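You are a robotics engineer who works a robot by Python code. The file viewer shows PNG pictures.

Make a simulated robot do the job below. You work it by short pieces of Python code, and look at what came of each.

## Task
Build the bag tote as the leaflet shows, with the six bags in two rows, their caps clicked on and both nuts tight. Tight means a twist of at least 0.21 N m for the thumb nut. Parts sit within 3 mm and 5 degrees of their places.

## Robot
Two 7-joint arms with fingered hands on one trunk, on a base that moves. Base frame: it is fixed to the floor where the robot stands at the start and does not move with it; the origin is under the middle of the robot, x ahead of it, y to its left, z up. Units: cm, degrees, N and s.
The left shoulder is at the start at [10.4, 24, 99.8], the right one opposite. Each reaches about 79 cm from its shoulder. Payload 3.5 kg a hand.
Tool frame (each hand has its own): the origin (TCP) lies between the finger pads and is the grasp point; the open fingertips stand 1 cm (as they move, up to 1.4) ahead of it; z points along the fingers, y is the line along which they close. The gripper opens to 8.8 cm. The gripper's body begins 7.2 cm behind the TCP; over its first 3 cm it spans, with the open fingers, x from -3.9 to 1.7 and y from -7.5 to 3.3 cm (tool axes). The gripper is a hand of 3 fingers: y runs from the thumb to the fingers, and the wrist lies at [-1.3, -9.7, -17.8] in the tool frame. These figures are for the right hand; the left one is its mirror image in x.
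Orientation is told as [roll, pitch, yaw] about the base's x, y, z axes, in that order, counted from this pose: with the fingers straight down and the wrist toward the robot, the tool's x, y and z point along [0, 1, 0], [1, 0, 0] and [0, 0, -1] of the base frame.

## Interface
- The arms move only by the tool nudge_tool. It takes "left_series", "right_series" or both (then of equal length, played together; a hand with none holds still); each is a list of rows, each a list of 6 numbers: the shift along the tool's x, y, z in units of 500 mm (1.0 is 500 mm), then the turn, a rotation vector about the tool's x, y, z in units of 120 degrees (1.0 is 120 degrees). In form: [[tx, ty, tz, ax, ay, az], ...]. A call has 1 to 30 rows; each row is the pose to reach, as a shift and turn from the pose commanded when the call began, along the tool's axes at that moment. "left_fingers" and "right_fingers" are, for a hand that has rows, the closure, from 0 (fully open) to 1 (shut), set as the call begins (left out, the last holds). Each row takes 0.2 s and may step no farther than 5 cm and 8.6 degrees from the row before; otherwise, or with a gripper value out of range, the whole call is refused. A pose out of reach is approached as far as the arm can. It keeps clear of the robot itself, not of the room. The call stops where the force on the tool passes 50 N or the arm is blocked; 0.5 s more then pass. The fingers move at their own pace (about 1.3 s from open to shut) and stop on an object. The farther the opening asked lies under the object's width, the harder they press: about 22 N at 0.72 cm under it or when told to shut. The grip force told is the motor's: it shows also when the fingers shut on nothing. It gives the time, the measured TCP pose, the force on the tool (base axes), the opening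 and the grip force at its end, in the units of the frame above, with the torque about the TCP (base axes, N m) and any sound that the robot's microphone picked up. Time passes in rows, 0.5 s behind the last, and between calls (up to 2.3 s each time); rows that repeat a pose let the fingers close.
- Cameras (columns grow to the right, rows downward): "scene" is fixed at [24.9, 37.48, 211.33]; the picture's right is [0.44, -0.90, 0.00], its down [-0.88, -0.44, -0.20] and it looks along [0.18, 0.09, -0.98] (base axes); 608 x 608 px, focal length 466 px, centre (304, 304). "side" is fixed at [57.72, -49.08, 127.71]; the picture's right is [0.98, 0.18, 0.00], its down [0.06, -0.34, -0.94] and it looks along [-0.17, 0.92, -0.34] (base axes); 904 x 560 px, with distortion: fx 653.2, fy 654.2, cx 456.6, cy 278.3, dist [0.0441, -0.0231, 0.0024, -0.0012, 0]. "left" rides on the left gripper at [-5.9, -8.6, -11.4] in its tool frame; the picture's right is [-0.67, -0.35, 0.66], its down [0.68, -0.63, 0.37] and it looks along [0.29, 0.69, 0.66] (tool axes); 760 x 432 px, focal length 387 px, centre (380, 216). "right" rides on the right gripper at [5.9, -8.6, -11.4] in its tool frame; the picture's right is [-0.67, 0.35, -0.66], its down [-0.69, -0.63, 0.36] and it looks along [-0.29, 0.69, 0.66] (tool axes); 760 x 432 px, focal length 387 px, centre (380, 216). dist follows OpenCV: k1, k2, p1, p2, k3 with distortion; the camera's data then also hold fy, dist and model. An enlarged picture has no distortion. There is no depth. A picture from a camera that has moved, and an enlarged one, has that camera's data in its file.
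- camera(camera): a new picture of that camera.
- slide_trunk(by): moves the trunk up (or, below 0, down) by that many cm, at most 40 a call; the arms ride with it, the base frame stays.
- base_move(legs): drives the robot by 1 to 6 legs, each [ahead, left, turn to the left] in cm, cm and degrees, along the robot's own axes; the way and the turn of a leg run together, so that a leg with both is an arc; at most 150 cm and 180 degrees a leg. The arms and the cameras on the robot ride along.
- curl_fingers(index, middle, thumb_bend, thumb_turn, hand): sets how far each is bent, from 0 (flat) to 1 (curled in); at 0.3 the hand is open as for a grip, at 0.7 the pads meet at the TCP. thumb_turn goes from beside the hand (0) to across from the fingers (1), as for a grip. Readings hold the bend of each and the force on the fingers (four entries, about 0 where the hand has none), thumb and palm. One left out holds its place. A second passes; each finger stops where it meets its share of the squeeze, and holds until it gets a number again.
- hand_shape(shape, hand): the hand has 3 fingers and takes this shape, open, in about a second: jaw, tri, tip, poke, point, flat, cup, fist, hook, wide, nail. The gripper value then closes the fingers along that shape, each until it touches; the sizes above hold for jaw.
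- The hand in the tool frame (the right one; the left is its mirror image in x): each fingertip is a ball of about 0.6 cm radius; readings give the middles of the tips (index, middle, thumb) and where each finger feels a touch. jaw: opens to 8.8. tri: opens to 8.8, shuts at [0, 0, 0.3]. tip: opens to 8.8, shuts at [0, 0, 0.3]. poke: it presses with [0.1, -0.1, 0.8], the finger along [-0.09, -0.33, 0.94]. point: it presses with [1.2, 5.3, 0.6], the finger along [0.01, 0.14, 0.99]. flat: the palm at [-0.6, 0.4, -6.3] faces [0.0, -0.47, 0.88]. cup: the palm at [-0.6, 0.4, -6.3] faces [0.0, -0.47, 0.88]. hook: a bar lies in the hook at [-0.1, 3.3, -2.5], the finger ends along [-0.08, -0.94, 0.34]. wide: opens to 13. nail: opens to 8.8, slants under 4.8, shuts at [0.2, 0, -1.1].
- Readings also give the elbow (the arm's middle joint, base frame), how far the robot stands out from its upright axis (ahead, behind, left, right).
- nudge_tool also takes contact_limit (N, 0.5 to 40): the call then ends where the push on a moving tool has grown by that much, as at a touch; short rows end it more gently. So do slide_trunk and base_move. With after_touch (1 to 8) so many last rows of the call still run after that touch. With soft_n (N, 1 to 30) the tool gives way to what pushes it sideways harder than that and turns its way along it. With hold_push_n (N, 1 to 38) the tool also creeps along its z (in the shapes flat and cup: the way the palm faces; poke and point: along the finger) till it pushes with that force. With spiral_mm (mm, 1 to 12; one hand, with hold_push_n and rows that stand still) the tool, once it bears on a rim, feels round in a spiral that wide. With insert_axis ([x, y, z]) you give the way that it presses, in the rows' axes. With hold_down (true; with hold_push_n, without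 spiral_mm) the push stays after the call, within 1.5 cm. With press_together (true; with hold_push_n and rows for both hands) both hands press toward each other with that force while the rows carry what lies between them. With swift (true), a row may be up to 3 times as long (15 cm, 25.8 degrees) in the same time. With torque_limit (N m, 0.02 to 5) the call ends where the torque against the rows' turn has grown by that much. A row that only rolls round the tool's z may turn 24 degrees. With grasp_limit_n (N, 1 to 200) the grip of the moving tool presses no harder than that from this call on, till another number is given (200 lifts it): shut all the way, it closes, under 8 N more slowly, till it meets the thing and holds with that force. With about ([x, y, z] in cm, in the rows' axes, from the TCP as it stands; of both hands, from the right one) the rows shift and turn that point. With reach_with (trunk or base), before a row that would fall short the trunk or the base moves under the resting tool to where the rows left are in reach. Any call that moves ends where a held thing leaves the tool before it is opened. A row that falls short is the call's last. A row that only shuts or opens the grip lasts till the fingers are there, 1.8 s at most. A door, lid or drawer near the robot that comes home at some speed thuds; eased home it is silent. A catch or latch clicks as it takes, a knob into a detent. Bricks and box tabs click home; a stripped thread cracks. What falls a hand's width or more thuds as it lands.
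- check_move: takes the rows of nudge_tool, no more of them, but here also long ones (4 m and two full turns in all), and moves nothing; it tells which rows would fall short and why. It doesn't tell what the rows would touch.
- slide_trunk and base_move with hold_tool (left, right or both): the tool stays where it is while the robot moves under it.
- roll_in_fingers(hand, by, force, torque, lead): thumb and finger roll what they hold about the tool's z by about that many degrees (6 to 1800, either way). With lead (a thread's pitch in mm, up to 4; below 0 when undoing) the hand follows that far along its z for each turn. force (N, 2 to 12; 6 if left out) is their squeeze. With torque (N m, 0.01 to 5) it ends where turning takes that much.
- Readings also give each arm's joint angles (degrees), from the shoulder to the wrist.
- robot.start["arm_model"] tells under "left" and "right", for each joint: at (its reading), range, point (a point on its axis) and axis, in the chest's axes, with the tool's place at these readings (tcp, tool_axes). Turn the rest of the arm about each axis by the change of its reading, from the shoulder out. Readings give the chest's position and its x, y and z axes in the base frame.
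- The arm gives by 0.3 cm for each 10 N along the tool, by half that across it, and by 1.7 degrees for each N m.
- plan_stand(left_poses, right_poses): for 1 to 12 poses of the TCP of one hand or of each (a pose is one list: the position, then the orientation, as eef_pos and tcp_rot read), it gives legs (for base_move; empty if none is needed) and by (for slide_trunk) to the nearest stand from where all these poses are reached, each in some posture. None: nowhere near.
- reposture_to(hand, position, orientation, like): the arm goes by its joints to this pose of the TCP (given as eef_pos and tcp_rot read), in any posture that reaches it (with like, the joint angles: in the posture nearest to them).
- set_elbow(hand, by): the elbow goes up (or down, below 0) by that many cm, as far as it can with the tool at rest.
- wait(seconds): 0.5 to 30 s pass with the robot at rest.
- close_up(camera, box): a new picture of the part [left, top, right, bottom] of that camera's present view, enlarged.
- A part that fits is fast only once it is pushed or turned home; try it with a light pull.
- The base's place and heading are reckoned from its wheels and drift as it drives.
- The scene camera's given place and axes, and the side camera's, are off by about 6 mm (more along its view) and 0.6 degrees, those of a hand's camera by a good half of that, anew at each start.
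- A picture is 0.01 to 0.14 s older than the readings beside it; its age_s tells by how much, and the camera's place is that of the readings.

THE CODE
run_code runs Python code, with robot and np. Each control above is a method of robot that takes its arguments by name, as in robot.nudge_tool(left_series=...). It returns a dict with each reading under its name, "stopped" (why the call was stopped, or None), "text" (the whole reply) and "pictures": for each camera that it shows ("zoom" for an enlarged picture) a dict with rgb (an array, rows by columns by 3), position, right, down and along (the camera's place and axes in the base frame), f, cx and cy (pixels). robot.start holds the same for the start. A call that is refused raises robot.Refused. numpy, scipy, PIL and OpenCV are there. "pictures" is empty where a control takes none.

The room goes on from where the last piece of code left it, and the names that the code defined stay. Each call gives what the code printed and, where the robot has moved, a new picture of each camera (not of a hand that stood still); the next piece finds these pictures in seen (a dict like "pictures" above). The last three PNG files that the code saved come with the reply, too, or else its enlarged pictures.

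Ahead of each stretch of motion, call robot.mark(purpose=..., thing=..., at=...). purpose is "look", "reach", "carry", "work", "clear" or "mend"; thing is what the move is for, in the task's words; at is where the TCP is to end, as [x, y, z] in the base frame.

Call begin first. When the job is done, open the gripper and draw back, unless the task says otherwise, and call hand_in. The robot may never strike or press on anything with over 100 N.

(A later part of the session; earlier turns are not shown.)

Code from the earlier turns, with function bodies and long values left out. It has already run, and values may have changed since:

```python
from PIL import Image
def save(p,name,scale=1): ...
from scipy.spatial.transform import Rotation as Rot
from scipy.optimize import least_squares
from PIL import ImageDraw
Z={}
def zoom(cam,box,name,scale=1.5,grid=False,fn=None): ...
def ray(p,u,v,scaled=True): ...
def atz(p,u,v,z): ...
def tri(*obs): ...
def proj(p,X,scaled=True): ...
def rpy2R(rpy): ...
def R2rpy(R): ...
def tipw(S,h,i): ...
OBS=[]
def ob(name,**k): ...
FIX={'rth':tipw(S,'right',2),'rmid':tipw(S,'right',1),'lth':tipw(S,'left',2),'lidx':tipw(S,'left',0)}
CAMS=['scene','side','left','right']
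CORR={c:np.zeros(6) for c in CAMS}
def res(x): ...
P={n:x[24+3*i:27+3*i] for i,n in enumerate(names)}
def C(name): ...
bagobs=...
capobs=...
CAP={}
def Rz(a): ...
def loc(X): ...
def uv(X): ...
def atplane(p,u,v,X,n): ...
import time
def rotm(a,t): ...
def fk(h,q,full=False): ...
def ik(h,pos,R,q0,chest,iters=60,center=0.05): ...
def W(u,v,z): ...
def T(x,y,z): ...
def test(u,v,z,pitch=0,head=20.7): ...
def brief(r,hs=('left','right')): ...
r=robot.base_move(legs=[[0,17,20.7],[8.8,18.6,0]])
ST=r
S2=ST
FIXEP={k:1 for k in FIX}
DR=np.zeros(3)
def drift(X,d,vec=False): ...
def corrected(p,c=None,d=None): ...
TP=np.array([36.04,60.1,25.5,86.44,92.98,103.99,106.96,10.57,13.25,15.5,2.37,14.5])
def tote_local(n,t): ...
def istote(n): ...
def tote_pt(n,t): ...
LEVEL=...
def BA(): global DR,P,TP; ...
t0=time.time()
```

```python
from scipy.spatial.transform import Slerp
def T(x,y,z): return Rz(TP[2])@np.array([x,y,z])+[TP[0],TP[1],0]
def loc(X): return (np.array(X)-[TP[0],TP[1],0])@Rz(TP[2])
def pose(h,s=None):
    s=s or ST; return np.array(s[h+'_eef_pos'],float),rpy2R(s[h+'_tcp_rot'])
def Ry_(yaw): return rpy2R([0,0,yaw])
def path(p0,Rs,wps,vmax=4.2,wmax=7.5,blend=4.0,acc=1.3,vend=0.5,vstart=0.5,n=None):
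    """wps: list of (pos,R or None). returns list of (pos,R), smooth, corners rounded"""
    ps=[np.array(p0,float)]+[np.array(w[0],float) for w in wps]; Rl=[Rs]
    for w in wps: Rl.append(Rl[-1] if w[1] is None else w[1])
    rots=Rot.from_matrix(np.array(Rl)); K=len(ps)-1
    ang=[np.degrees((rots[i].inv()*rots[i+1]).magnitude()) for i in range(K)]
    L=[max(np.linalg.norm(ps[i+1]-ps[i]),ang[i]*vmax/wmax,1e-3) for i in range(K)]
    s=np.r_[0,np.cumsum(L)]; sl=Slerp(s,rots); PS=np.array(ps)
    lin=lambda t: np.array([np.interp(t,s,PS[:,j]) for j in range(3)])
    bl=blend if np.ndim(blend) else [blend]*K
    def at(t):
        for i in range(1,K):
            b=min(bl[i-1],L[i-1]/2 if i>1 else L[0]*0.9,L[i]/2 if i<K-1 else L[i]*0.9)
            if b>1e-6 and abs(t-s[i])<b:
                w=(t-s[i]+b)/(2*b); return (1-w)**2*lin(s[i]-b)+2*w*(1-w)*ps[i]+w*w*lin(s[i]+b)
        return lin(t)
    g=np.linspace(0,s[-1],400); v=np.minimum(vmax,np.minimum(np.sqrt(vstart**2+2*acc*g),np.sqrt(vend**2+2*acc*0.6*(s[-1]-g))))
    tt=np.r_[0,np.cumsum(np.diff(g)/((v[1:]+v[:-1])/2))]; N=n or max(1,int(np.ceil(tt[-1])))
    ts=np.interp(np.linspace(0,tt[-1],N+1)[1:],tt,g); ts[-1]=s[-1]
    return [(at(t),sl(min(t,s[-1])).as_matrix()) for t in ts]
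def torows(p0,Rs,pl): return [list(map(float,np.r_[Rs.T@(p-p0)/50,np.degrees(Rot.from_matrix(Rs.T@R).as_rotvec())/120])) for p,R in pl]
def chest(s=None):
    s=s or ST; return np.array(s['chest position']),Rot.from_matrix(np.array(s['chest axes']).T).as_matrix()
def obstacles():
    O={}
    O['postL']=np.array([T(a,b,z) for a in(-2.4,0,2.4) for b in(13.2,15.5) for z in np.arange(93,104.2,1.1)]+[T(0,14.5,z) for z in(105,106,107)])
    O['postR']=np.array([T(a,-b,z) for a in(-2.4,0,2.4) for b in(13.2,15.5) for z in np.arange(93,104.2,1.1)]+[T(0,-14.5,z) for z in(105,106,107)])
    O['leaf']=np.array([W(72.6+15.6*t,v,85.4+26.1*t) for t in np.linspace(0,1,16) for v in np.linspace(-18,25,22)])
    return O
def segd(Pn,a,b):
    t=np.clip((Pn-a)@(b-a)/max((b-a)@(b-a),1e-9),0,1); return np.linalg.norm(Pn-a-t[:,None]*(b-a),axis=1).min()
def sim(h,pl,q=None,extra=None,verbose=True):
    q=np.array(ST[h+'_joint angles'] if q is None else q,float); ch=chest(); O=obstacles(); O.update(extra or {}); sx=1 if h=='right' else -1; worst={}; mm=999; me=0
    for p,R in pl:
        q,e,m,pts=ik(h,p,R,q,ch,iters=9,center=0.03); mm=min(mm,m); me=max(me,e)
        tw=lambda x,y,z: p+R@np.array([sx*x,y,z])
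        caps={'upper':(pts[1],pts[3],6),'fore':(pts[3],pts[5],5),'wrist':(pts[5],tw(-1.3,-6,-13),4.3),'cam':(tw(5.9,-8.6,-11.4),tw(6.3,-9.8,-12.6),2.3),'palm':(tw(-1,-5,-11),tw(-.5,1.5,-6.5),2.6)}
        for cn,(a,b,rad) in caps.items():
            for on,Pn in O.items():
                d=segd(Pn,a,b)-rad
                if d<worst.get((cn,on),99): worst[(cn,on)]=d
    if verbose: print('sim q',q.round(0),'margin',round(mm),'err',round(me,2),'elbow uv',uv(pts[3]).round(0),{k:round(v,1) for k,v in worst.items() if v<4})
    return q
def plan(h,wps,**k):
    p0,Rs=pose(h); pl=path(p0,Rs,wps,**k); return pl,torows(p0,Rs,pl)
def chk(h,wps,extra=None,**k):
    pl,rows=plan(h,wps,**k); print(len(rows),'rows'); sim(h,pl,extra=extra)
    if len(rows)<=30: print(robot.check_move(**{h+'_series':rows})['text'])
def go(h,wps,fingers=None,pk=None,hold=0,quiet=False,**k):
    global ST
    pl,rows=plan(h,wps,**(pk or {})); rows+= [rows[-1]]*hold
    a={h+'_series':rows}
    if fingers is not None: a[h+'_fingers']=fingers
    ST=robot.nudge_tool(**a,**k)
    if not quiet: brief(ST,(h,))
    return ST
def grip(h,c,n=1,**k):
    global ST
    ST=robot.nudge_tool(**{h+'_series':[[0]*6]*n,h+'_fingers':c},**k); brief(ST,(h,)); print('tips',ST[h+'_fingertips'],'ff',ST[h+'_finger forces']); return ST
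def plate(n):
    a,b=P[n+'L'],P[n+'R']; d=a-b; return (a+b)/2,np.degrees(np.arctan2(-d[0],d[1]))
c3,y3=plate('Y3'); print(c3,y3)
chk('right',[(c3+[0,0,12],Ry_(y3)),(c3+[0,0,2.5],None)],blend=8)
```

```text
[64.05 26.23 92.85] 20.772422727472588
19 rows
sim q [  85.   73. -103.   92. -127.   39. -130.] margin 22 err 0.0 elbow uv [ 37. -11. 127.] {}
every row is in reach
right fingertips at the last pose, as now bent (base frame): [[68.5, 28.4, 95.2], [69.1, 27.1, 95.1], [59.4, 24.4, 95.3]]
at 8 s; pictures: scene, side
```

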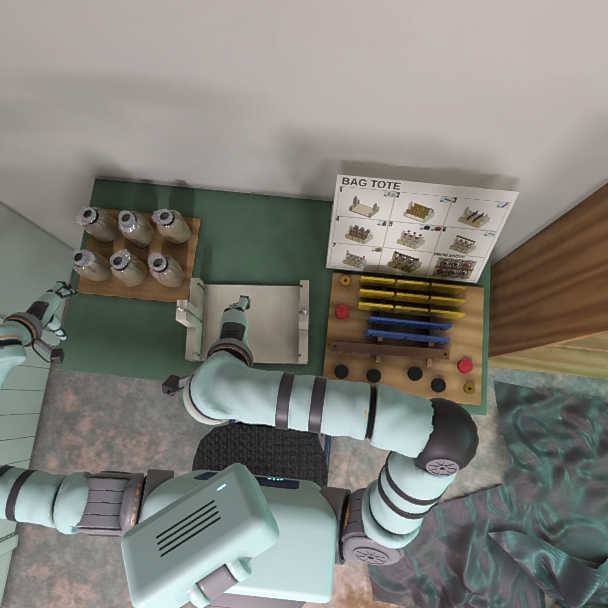

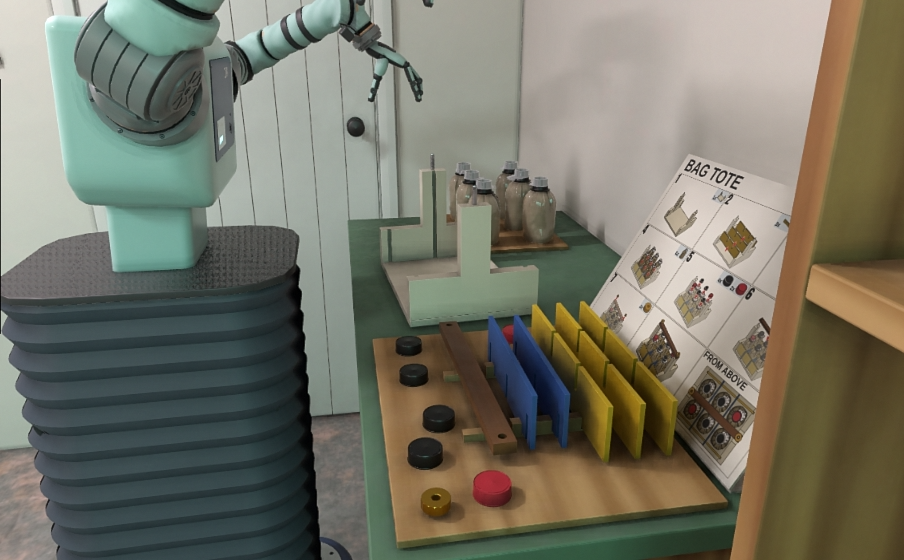

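```python
robot.mark(purpose='reach',thing='yellow divider',at=list(c3+[0,0,-1.3]))
go('right',[(c3+[0,0,12],Ry_(y3)),(c3+[0,0,2.0],None)],fingers=0.76,pk=dict(blend=8))
print(ST['right_fingertips'])
def zat(cam,X,half,name,scale=1.5,fn=None,aspect=1.0):
    p=dict(robot.camera(camera=cam)['pictures'][cam]); p['cam']=cam; p['ep']=2
    q=corrected(p); u,v=proj(q,X); H,Wd=p['rgb'].shape[:2]
    hw=half; hh=half*H/Wd
    u=np.clip(u,hw,Wd-hw); v=np.clip(v,hh,H-hh)
    z=zoom(cam,[u-hw,v-hh,u+hw,v+hh],name,scale,fn=fn); z['ep']=2; z['ST']=ST; return z
def draw(name,pts=(),lines=(),fn=None,col=(255,0,255),rad=3):
    p=C(name); s=p['scale']; im=Image.fromarray(p['rgb']); im=im.resize((int(im.width*s),int(im.height*s)),Image.LANCZOS); d=ImageDraw.Draw(im)
    for X in pts:
        if len(X)==2: X,rr=X; rr=rr*p['f']*s/((np.array(X)-p['position'])@p['along'])
        else: rr=rad
        u,v=proj(p,X); d.ellipse([u-rr,v-rr,u+rr,v+rr],outline=col)
    for a,b in lines: d.line([tuple(proj(p,a)),tuple(proj(p,b))],fill=col)
    im.save((fn or name)+'.png')
tips=lambda h,r=0.6:[(tipw(ST,h,i),r) for i in range(3)]
zat('side',c3+[0,0,3],75,'s3',fn=False); draw('s3',tips('right'))
zat('right',pose('right')[0],190,'r3',2,fn=False); draw('r3',tips('right')+[P['Y3L'],P['Y2L'],P['Y1L'],P['B2L']],[(P['Y3L'],P['Y3R']),(P['Y2L'],P['Y2R'])])
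```

```text
stopped: None | clock 12.7
right [64.12, 26.14, 95.01] [0.2, 0.0, 20.7] F [-0.3, -0.7, -0.1] T [0.0, 0.03, -0.03] w 2.2 g 0.1 q [85.0, 73.0, -103.4, 92.6, -128.4, 38.4, -128.9] el [38.52, 2.91, 127.01]
  >> right joints allow a turn about the tool's z of: [130.0, -10.0]
[[0.56, 1.58, 0.3], [-0.87, 1.6, 0.3], [0.05, -1.72, 0.17]]
at 13 s; pictures: scene, right, side, s3.png, r3.png
```

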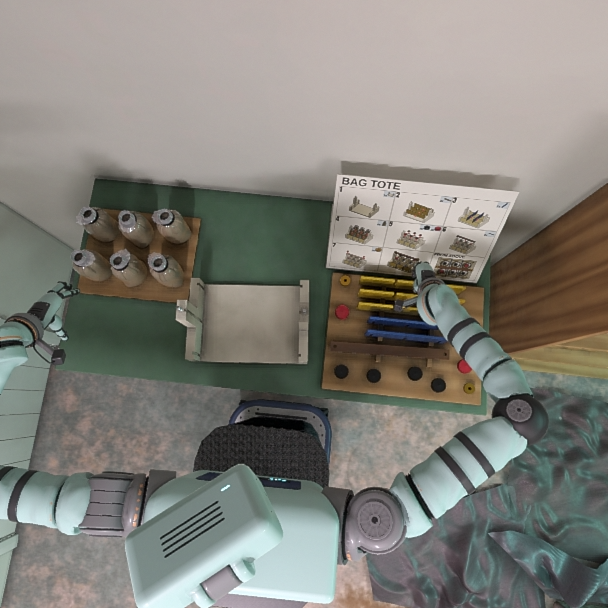

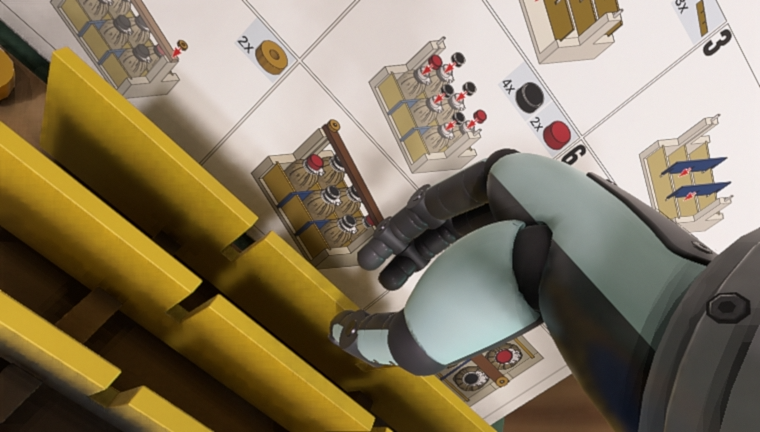

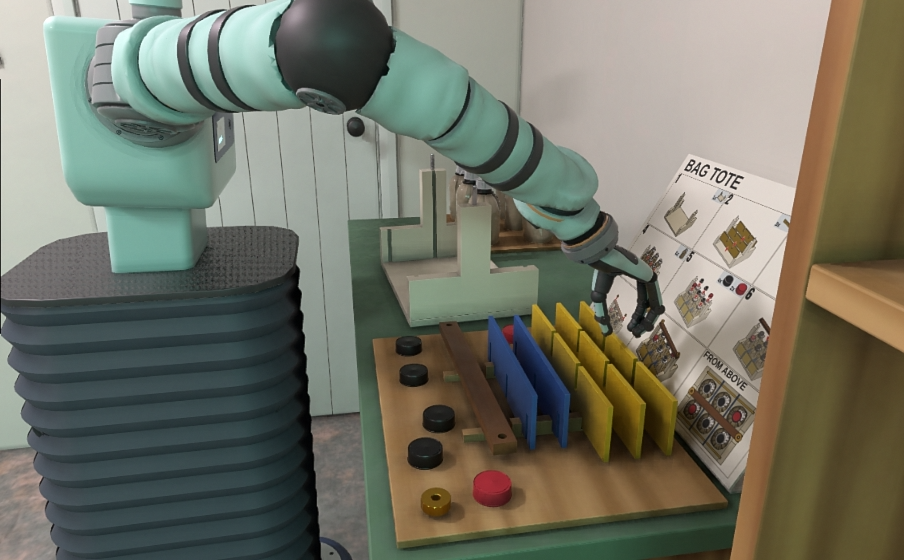

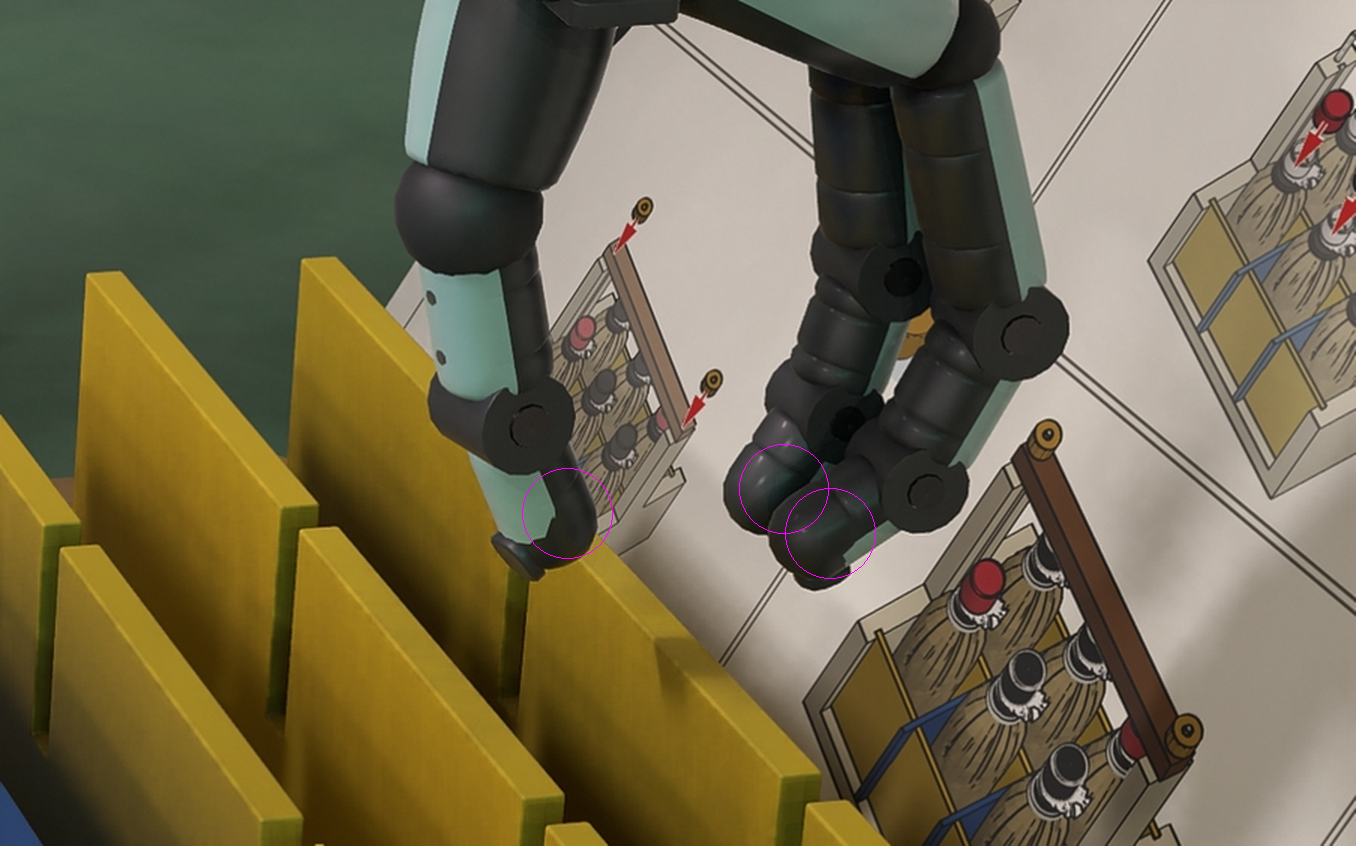

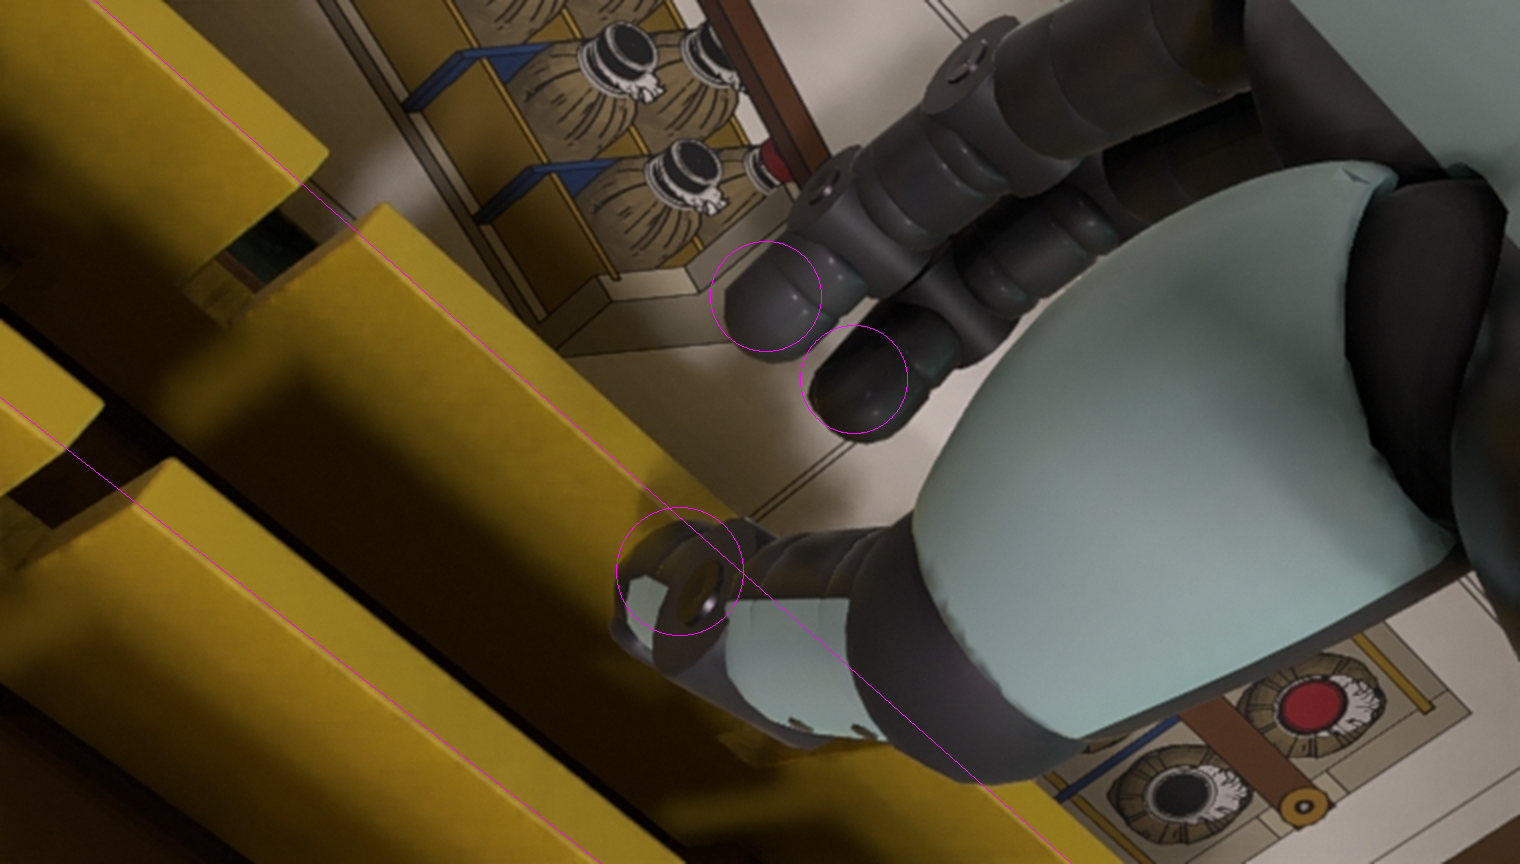

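```python
for i,(n,a,b) in enumerate([('ri3',(769,490),(780,307)),('rm3',(815,534),(864,388)),('rt3',(552,513),None)]):
    FIX[n]=tipw(ST,'right',i); FIXEP[n]=2; ob(n,s3=a)
    if b: ob(n,r3=b)
ob('Y3sbl',r3=(329,152),c_yl=(682,176)); ob('Y3sfl',r3=(301,183),c_yl=(681,205)); ob('Y3sbr',r3=(386,202),c_yl=(726,182)); ob('Y3sfr',r3=(357,233),c_yl=(724,211))
ob('Y2sbl',r3=(104,404),c_yl=(668,373),s3=(318,505)); ob('Y2sfl',r3=(66,449),c_yl=(667,403),s3=(280,508)); ob('Y2sbr',r3=(172,457),c_yl=(712,378),s3=(337,528)); ob('Y2sfr',r3=(134,501),c_yl=(710,408),s3=(300,531))
LEVEL[3]+=['Y3sbl','Y3sfl','Y3sbr','Y3sfr','Y2sbl','Y2sfl','Y2sbr','Y2sfr']
BA()
print(plate('Y3'),plate('Y2'),plate('Y1'))
draw('s3',tips('right')); draw('r3',tips('right'),[(P['Y3L'],P['Y3R']),(P['Y2L'],P['Y2R'])])
```

```text
scene [-0.69  0.24 -0.22 -0.18 -0.2  -0.3 ]
side [ 0.16 -0.44 -0.08 -0.17 -0.45 -0.16]
left [-0.   -0.35  0.57  0.03 -0.13 -0.25]
right [ 0.02 -0.27 -0.56  0.14 -0.2  -0.07]
drift [ 0.13 -0.18  0.33] tote [ 36.    60.28  25.85  86.54  93.06 104.06 106.99  10.58  13.24  15.5    2.37  14.52] cost 72.51598549530604 440
[(('s_tote', 'pRib'), array([-2.5,  0.1])), (('c_tote', 'fLif'), array([0.4, 2. ])), (('r_tray', 'Y1R'), array([0.6, 2.2])), (('s_hands', 'lidx'), array([-1. ,  2.7])), (('r2_tote', 'studR'), array([ 2.4, -0.8])), (('r2_tote', 'fLib'), array([-2.8, -0.7])), (('r2_tote', 'Y3L'), array([-1.8,  1.7])), (('c_bags', 'bagFR'), array([-2.1, -1.6])), (('c_bags', 'bagFM'), array([ 0. , -2.6])), (('l2', 'bagFR'), array([ 1.9, -0.1])), (('l2', 'bagFM'), array([1.9, 1.4])), (('l_tray', 'capr1'), array([-1.7,  1.8])), (('r2_tote', 'capr1'), array([2.8, 1.5]))]
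sd tote [0.05 0.07 0.06 0.08]
(array([64.27, 26.37, 92.8 ]), np.float64(20.973447795915646)) (array([60.99, 25.11, 92.8 ]), np.float64(21.022737252171495)) (array([57.74, 23.86, 92.8 ]), np.float64(20.98750008148242))
at 13 s; pictures: s3.png, r3.png
```

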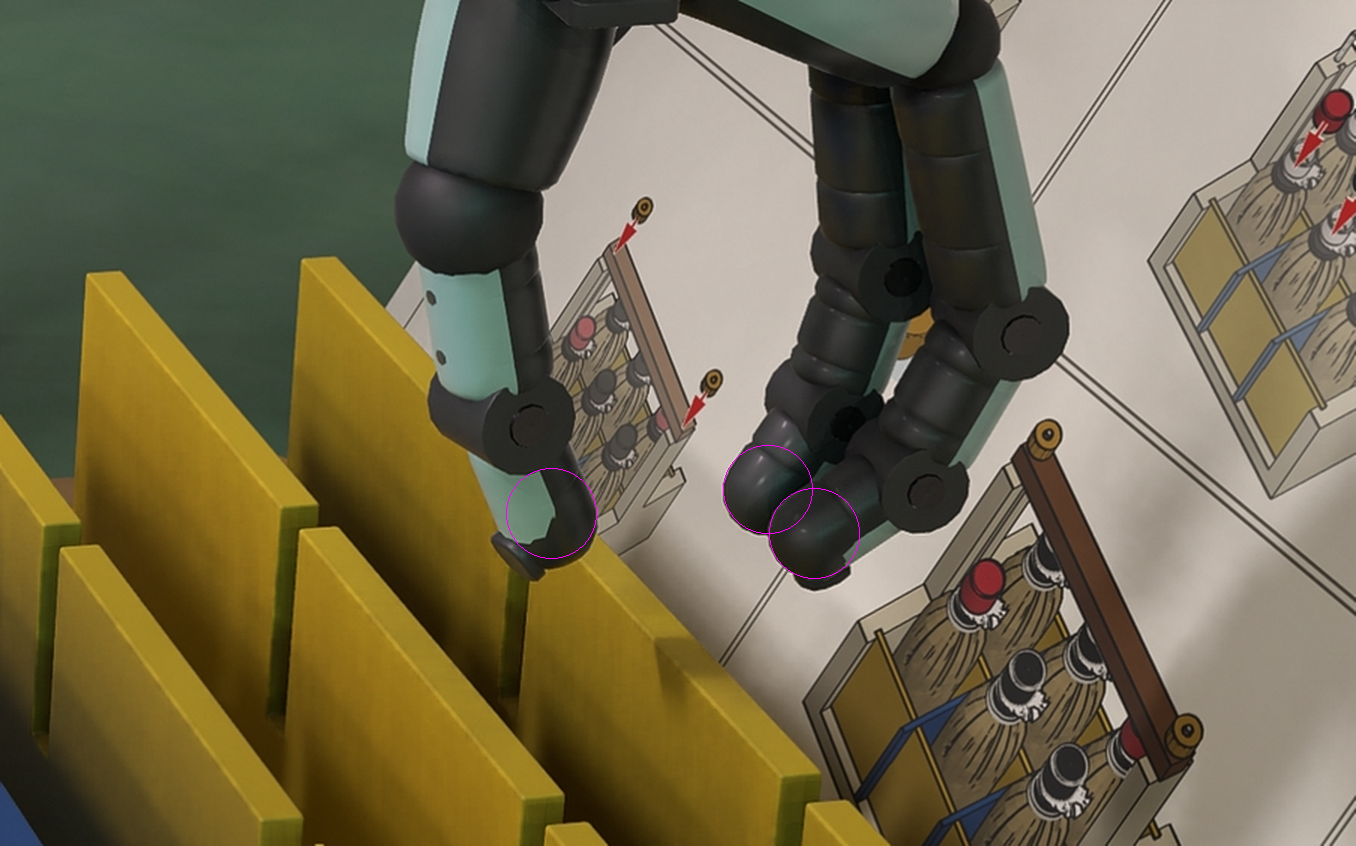

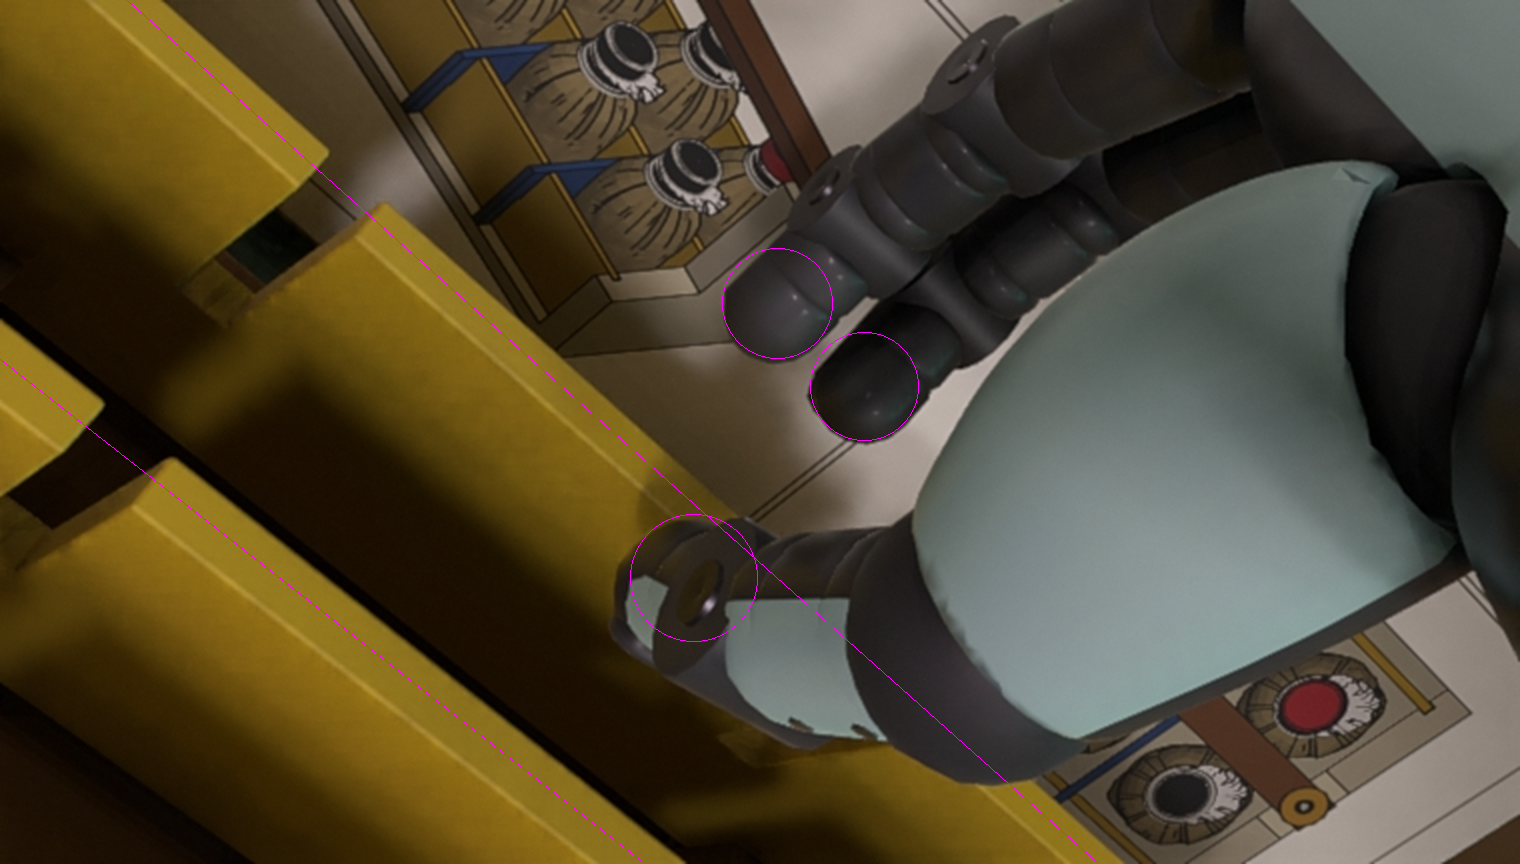

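```python
c3,y3=plate('Y3')
g=c3+Rz(y3)@[0.06,0.05,-1.4]
go('right',[(g,Ry_(y3))],pk=dict(vmax=1.5),contact_limit=6)
if not ST['stopped']:
    grip('right',1.0)
    zat('side',c3+[0,0,1],75,'s4')
```

```text
stopped: None | clock 14.6
right [64.18, 26.42, 91.33] [0.1, 0.1, 21.2] F [-0.2, -0.7, 0.6] T [0.02, 0.0, 0.05] w 2.2 g 0.0 q [80.5, 69.3, -102.7, 88.6, -131.6, 35.3, -125.6] el [39.04, 3.67, 124.54]
  >> right joints allow a turn about the tool's z of: [130.0, -10.0]
stopped: None | clock 16.3
right [64.19, 26.41, 91.35] [0.1, 0.1, 21.2] F [0.8, -0.1, 1.4] T [0.03, -0.04, -0.05] w 0.06 g 21.7 q [80.5, 69.3, -102.7, 88.7, -131.8, 35.4, -125.5] el [39.3, 3.55, 124.56]
  >> right joints allow a turn about the tool's z of: [130.0, -10.0]
tips [[0.58, 0.48, 0.45], [-0.91, 0.58, 0.26], [0.15, -0.7, 0.23]] ff [14.4, 6.4, 0.0, 0.1, 20.1, 0.0]
at 16 s; pictures: scene, right, side, s4.png
```

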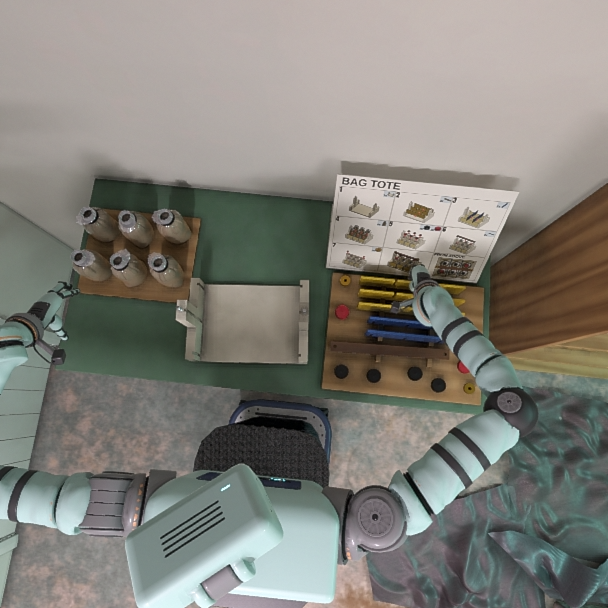

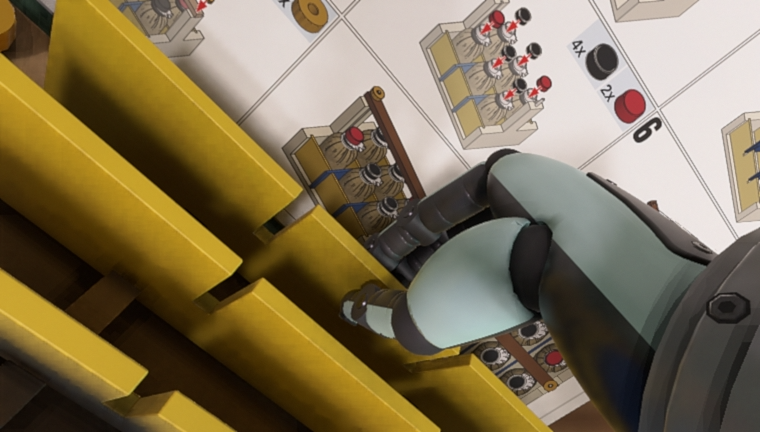

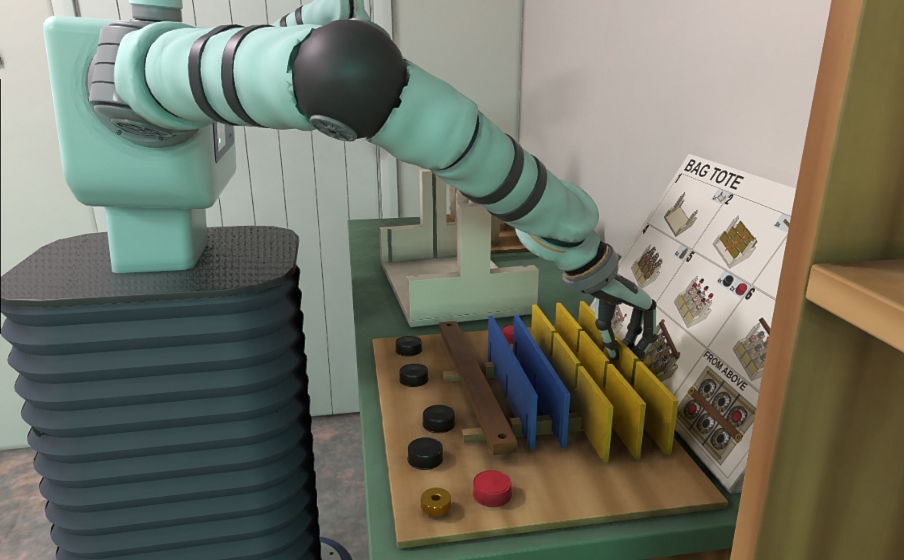

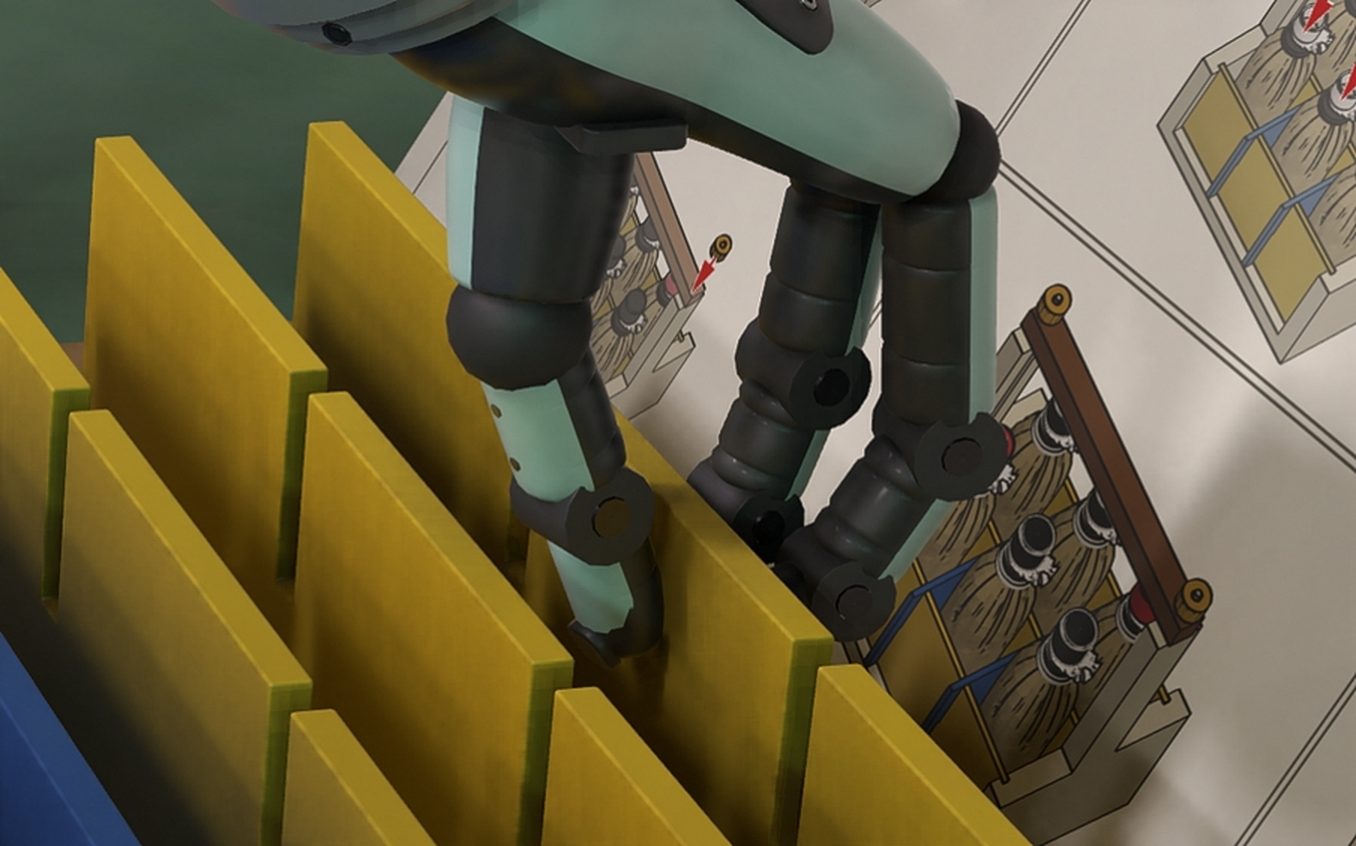

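```python
p0,Rg=pose('right')
tyaw=TP[2]
hov=T(9,0,99.4)
robot.mark(purpose='carry',thing='yellow divider',at=list(T(9,0,91.65)))
wps=[(p0+[0,0,3.5],Rg),(p0+[0,0,13.5],None),(T(9,-3,105),Ry_(tyaw)),(hov,None)]
pk=dict(blend=[1,4.5,3],vmax=3.8,vstart=0.3,acc=0.9)
chk('right',wps,**pk)
go('right',wps,pk=pk)
print(ST['right_fingertips'],ST['right_finger forces'])
zat('side',T(9,0,96),110,'s5')
zat('scene',T(5,0,96),70,'c5')
zoom('right',[0,0,400,227],'r5',2)['ep']=2
```

```text
21 rows
sim q [ 110.   16. -107.   79. -127.   65. -102.] margin 32 err 0.0 elbow uv [ 46.  18. 130.] {}
every row is in reach
right fingertips at the last pose, as now bent (base frame): [[44.4, 65.1, 98.8], [45.1, 63.8, 98.9], [43.5, 64.1, 99.0]]
stopped: None | clock 21.1
right [44.0, 64.35, 99.24] [-0.3, 0.1, 25.9] F [0.3, 0.2, -0.8] T [0.01, -0.03, 0.02] w 0.06 g 22.2 q [105.1, 17.5, -99.8, 80.8, -135.4, 72.6, -106.6] el [37.48, 32.37, 128.37]
  >> right joints allow a turn about the tool's z of: [60.0, -50.0]
[[0.61, 0.46, 0.29], [-0.91, 0.58, 0.26], [0.15, -0.7, 0.23]] [13.6, 6.7, 0.1, 0.0, 20.2, 0.0]
at 21 s; pictures: scene, right, side, s5.png, c5.png, r5.png
```

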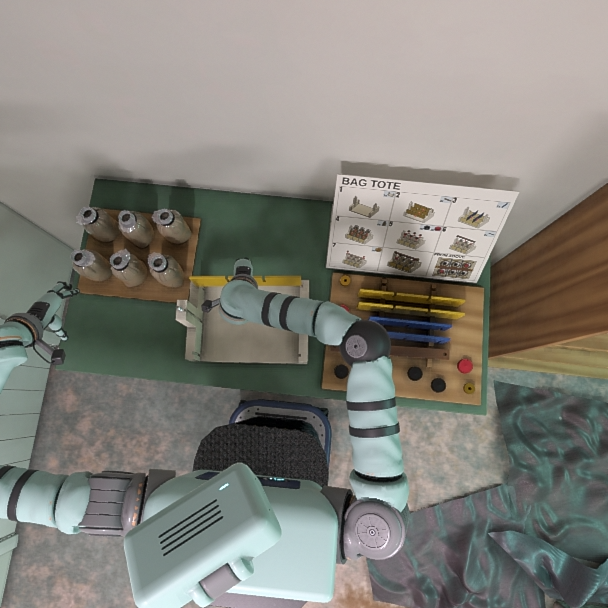

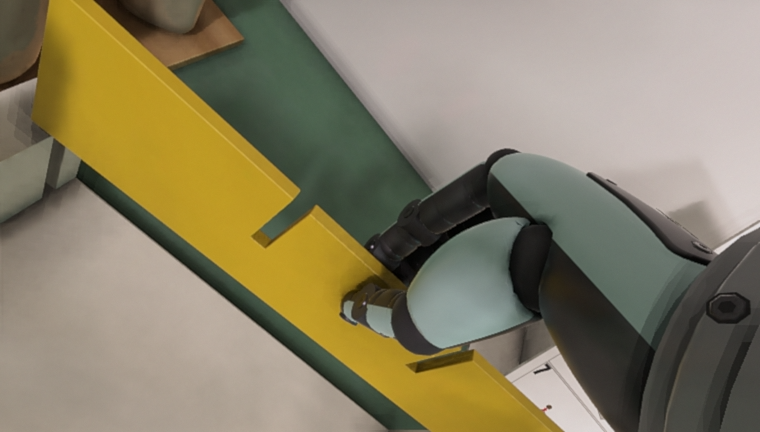

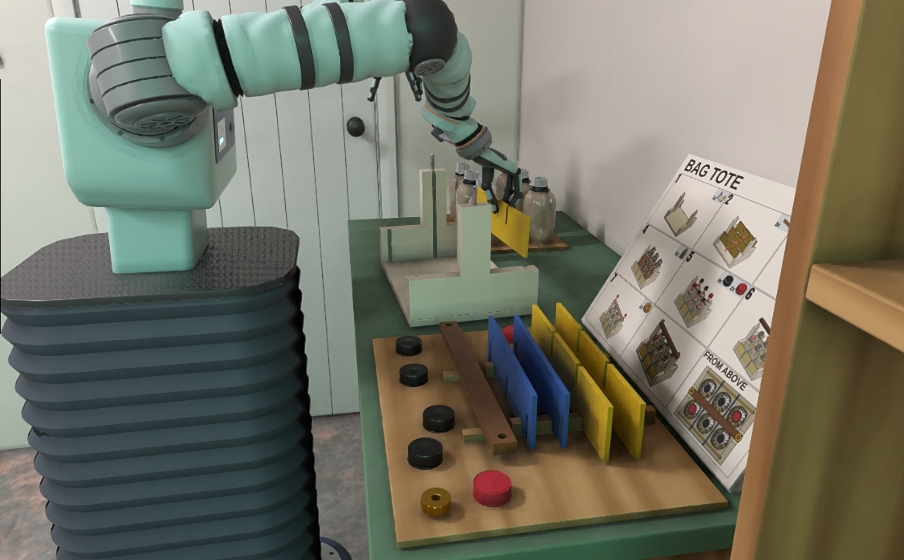

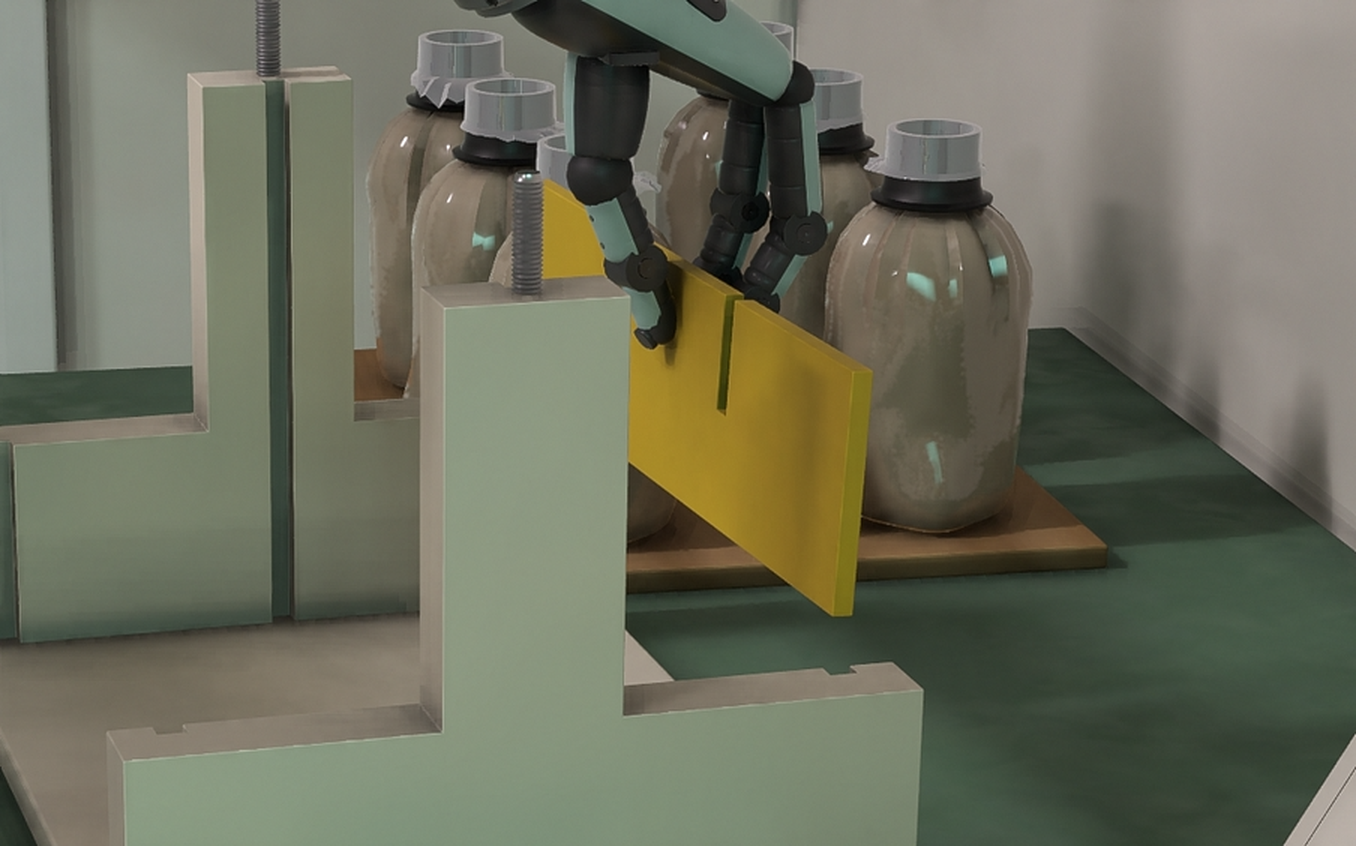

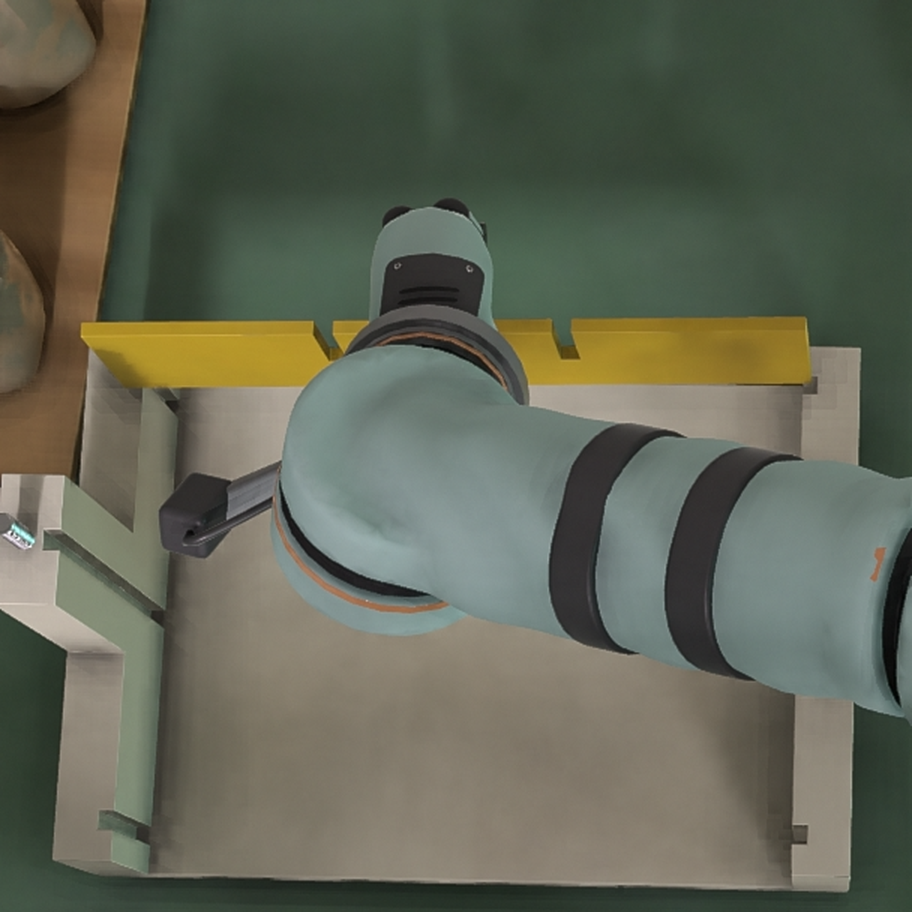

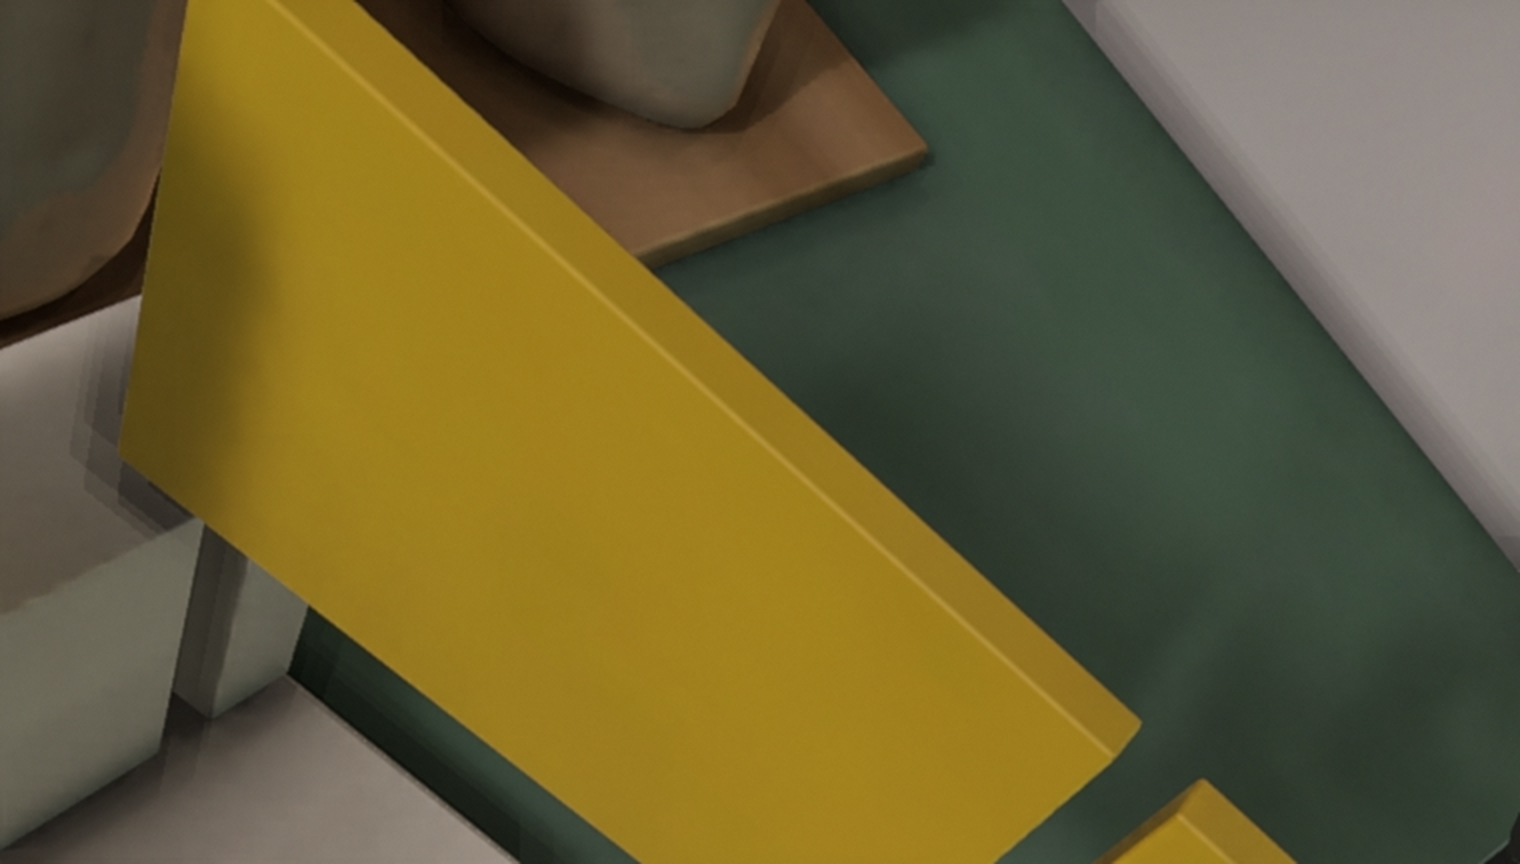

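```python
def fitbody(obs,X0,R0_,wprior=None):
    """obs: (pic, local xyz, u, v). returns pos,R"""
    Q={o[0]:C(o[0]) for o in obs}
    def res(x):
        R=Rot.from_rotvec(np.radians(x[3:])).as_matrix()@R0_; r=[]
        for p,L,u,v in obs:
            q=Q[p]; X=X0+x[:3]+R@np.array(L,float); pxcm=q['f']*q['scale']/np.linalg.norm(X-q['position'])
            r+=list((proj(q,X)-[u,v])/np.hypot(1.0,pxcm*(0.05 if q['cam'] in('left','right') else 0.015)))
        r+=list(x/(np.array([1,1,1,4,4,4.]) if wprior is None else np.array(wprior)))
        return np.array(r)
    s=least_squares(res,np.zeros(6),loss='soft_l1'); print('resid',res(s.x)[:-6].round(1))
    return X0+s.x[:3],Rot.from_rotvec(np.radians(s.x[3:])).as_matrix()@R0_
HL,HT,PH=13.67,0.275,6.55
obs=[('s5',(-HT,-HL,PH),853,373),('s5',(HT,-HL,PH),873,370),('s5',(-HT,-HL,0),834,616),('s5',(HT,-HL,0),854,615),('s5',(-HT,-4.115,PH),727,295),
('c5',(HT,HL,PH),82,323),('c5',(-HT,HL,PH),83,337),('c5',(-HT,HL,0),126,387),('c5',(HT,-HL,PH),807,317),('c5',(-HT,-HL,PH),807,331),('c5',(-HT,-HL,0),811,384),
('r5',(-HT,HL,0),119,456),('r5',(HT,4.885,PH),1142,722),('r5',(-HT,4.885,PH),1113,757),('r5',(HT,4.115,PH),1203,778),('r5',(-HT,4.115,PH),1180,814)]
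Xp,Rp=fitbody(obs,T(9,0,94.15),Rz(TP[2]))
def report(Xp,Rp,pts): print('tilt/yaw in tote frame',np.degrees(Rot.from_matrix(Rz(-TP[2])@Rp).as_rotvec())); [print(L,loc(Xp+Rp@np.array(L))) for L in pts]
report(Xp,Rp,[(0,HL,0),(0,-HL,0),(0,0,0)])
for pic,X,uv_ in [('s5',tote_pt('wRob',TP),(924,689)),('s5',tote_pt('wRib',TP),(893,662)),('s5',T(8.625,-13.24,93.06),(821,669)),('s5',T(9.375,-13.24,93.06),(850,666)),('s5',tote_pt('pLif',TP),(202,86)),('r5',T(8.625,13.24,93.06),(203,523)),('r5',tote_pt('fLib',TP),(288,676)),('c5',tote_pt('wRob',TP),(861,348)),('c5',tote_pt('wLof',TP),(53,859)),('c5',T(-8.625,-13.84,93.06),(807,826))]:
    print(pic,proj(C(pic),X)-uv_)
```

```text
resid [ 0.1 -0.9 -0.   1.3 -0.3  0.1 -0.7  0.3 -1.7  0.7  1.2  0.9 -0.6  0.8  0.3  1.2 -1.5 -0.1 -1.5 -0.1  0.5 -1.9  3.9 -0.2  0.7 -0.5  1.  -0.5  0.8 -0.6  0.3
 -0.6]
tilt/yaw in tote frame [-1.65  3.12  1.28]
(0, 13.67, 0) [ 8.4  13.74 93.81]
(0, -13.67, 0) [  9.03 -13.58  94.58]
(0, 0, 0) [ 8.72  0.08 94.19]
s5 [-0.98 -0.32]
s5 [-1.17 -0.72]
s5 [ 1.43 -1.64]
s5 [-0.88 -1.  ]
s5 [0.27 0.82]
r5 [ 13.02 -17.14]
r5 [  6.05 -10.49]
c5 [-0.6   0.01]
c5 [0.07 0.44]
c5 [ 1.5  -1.06]
at 21 s; pictures: none, as the robot has not moved
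```

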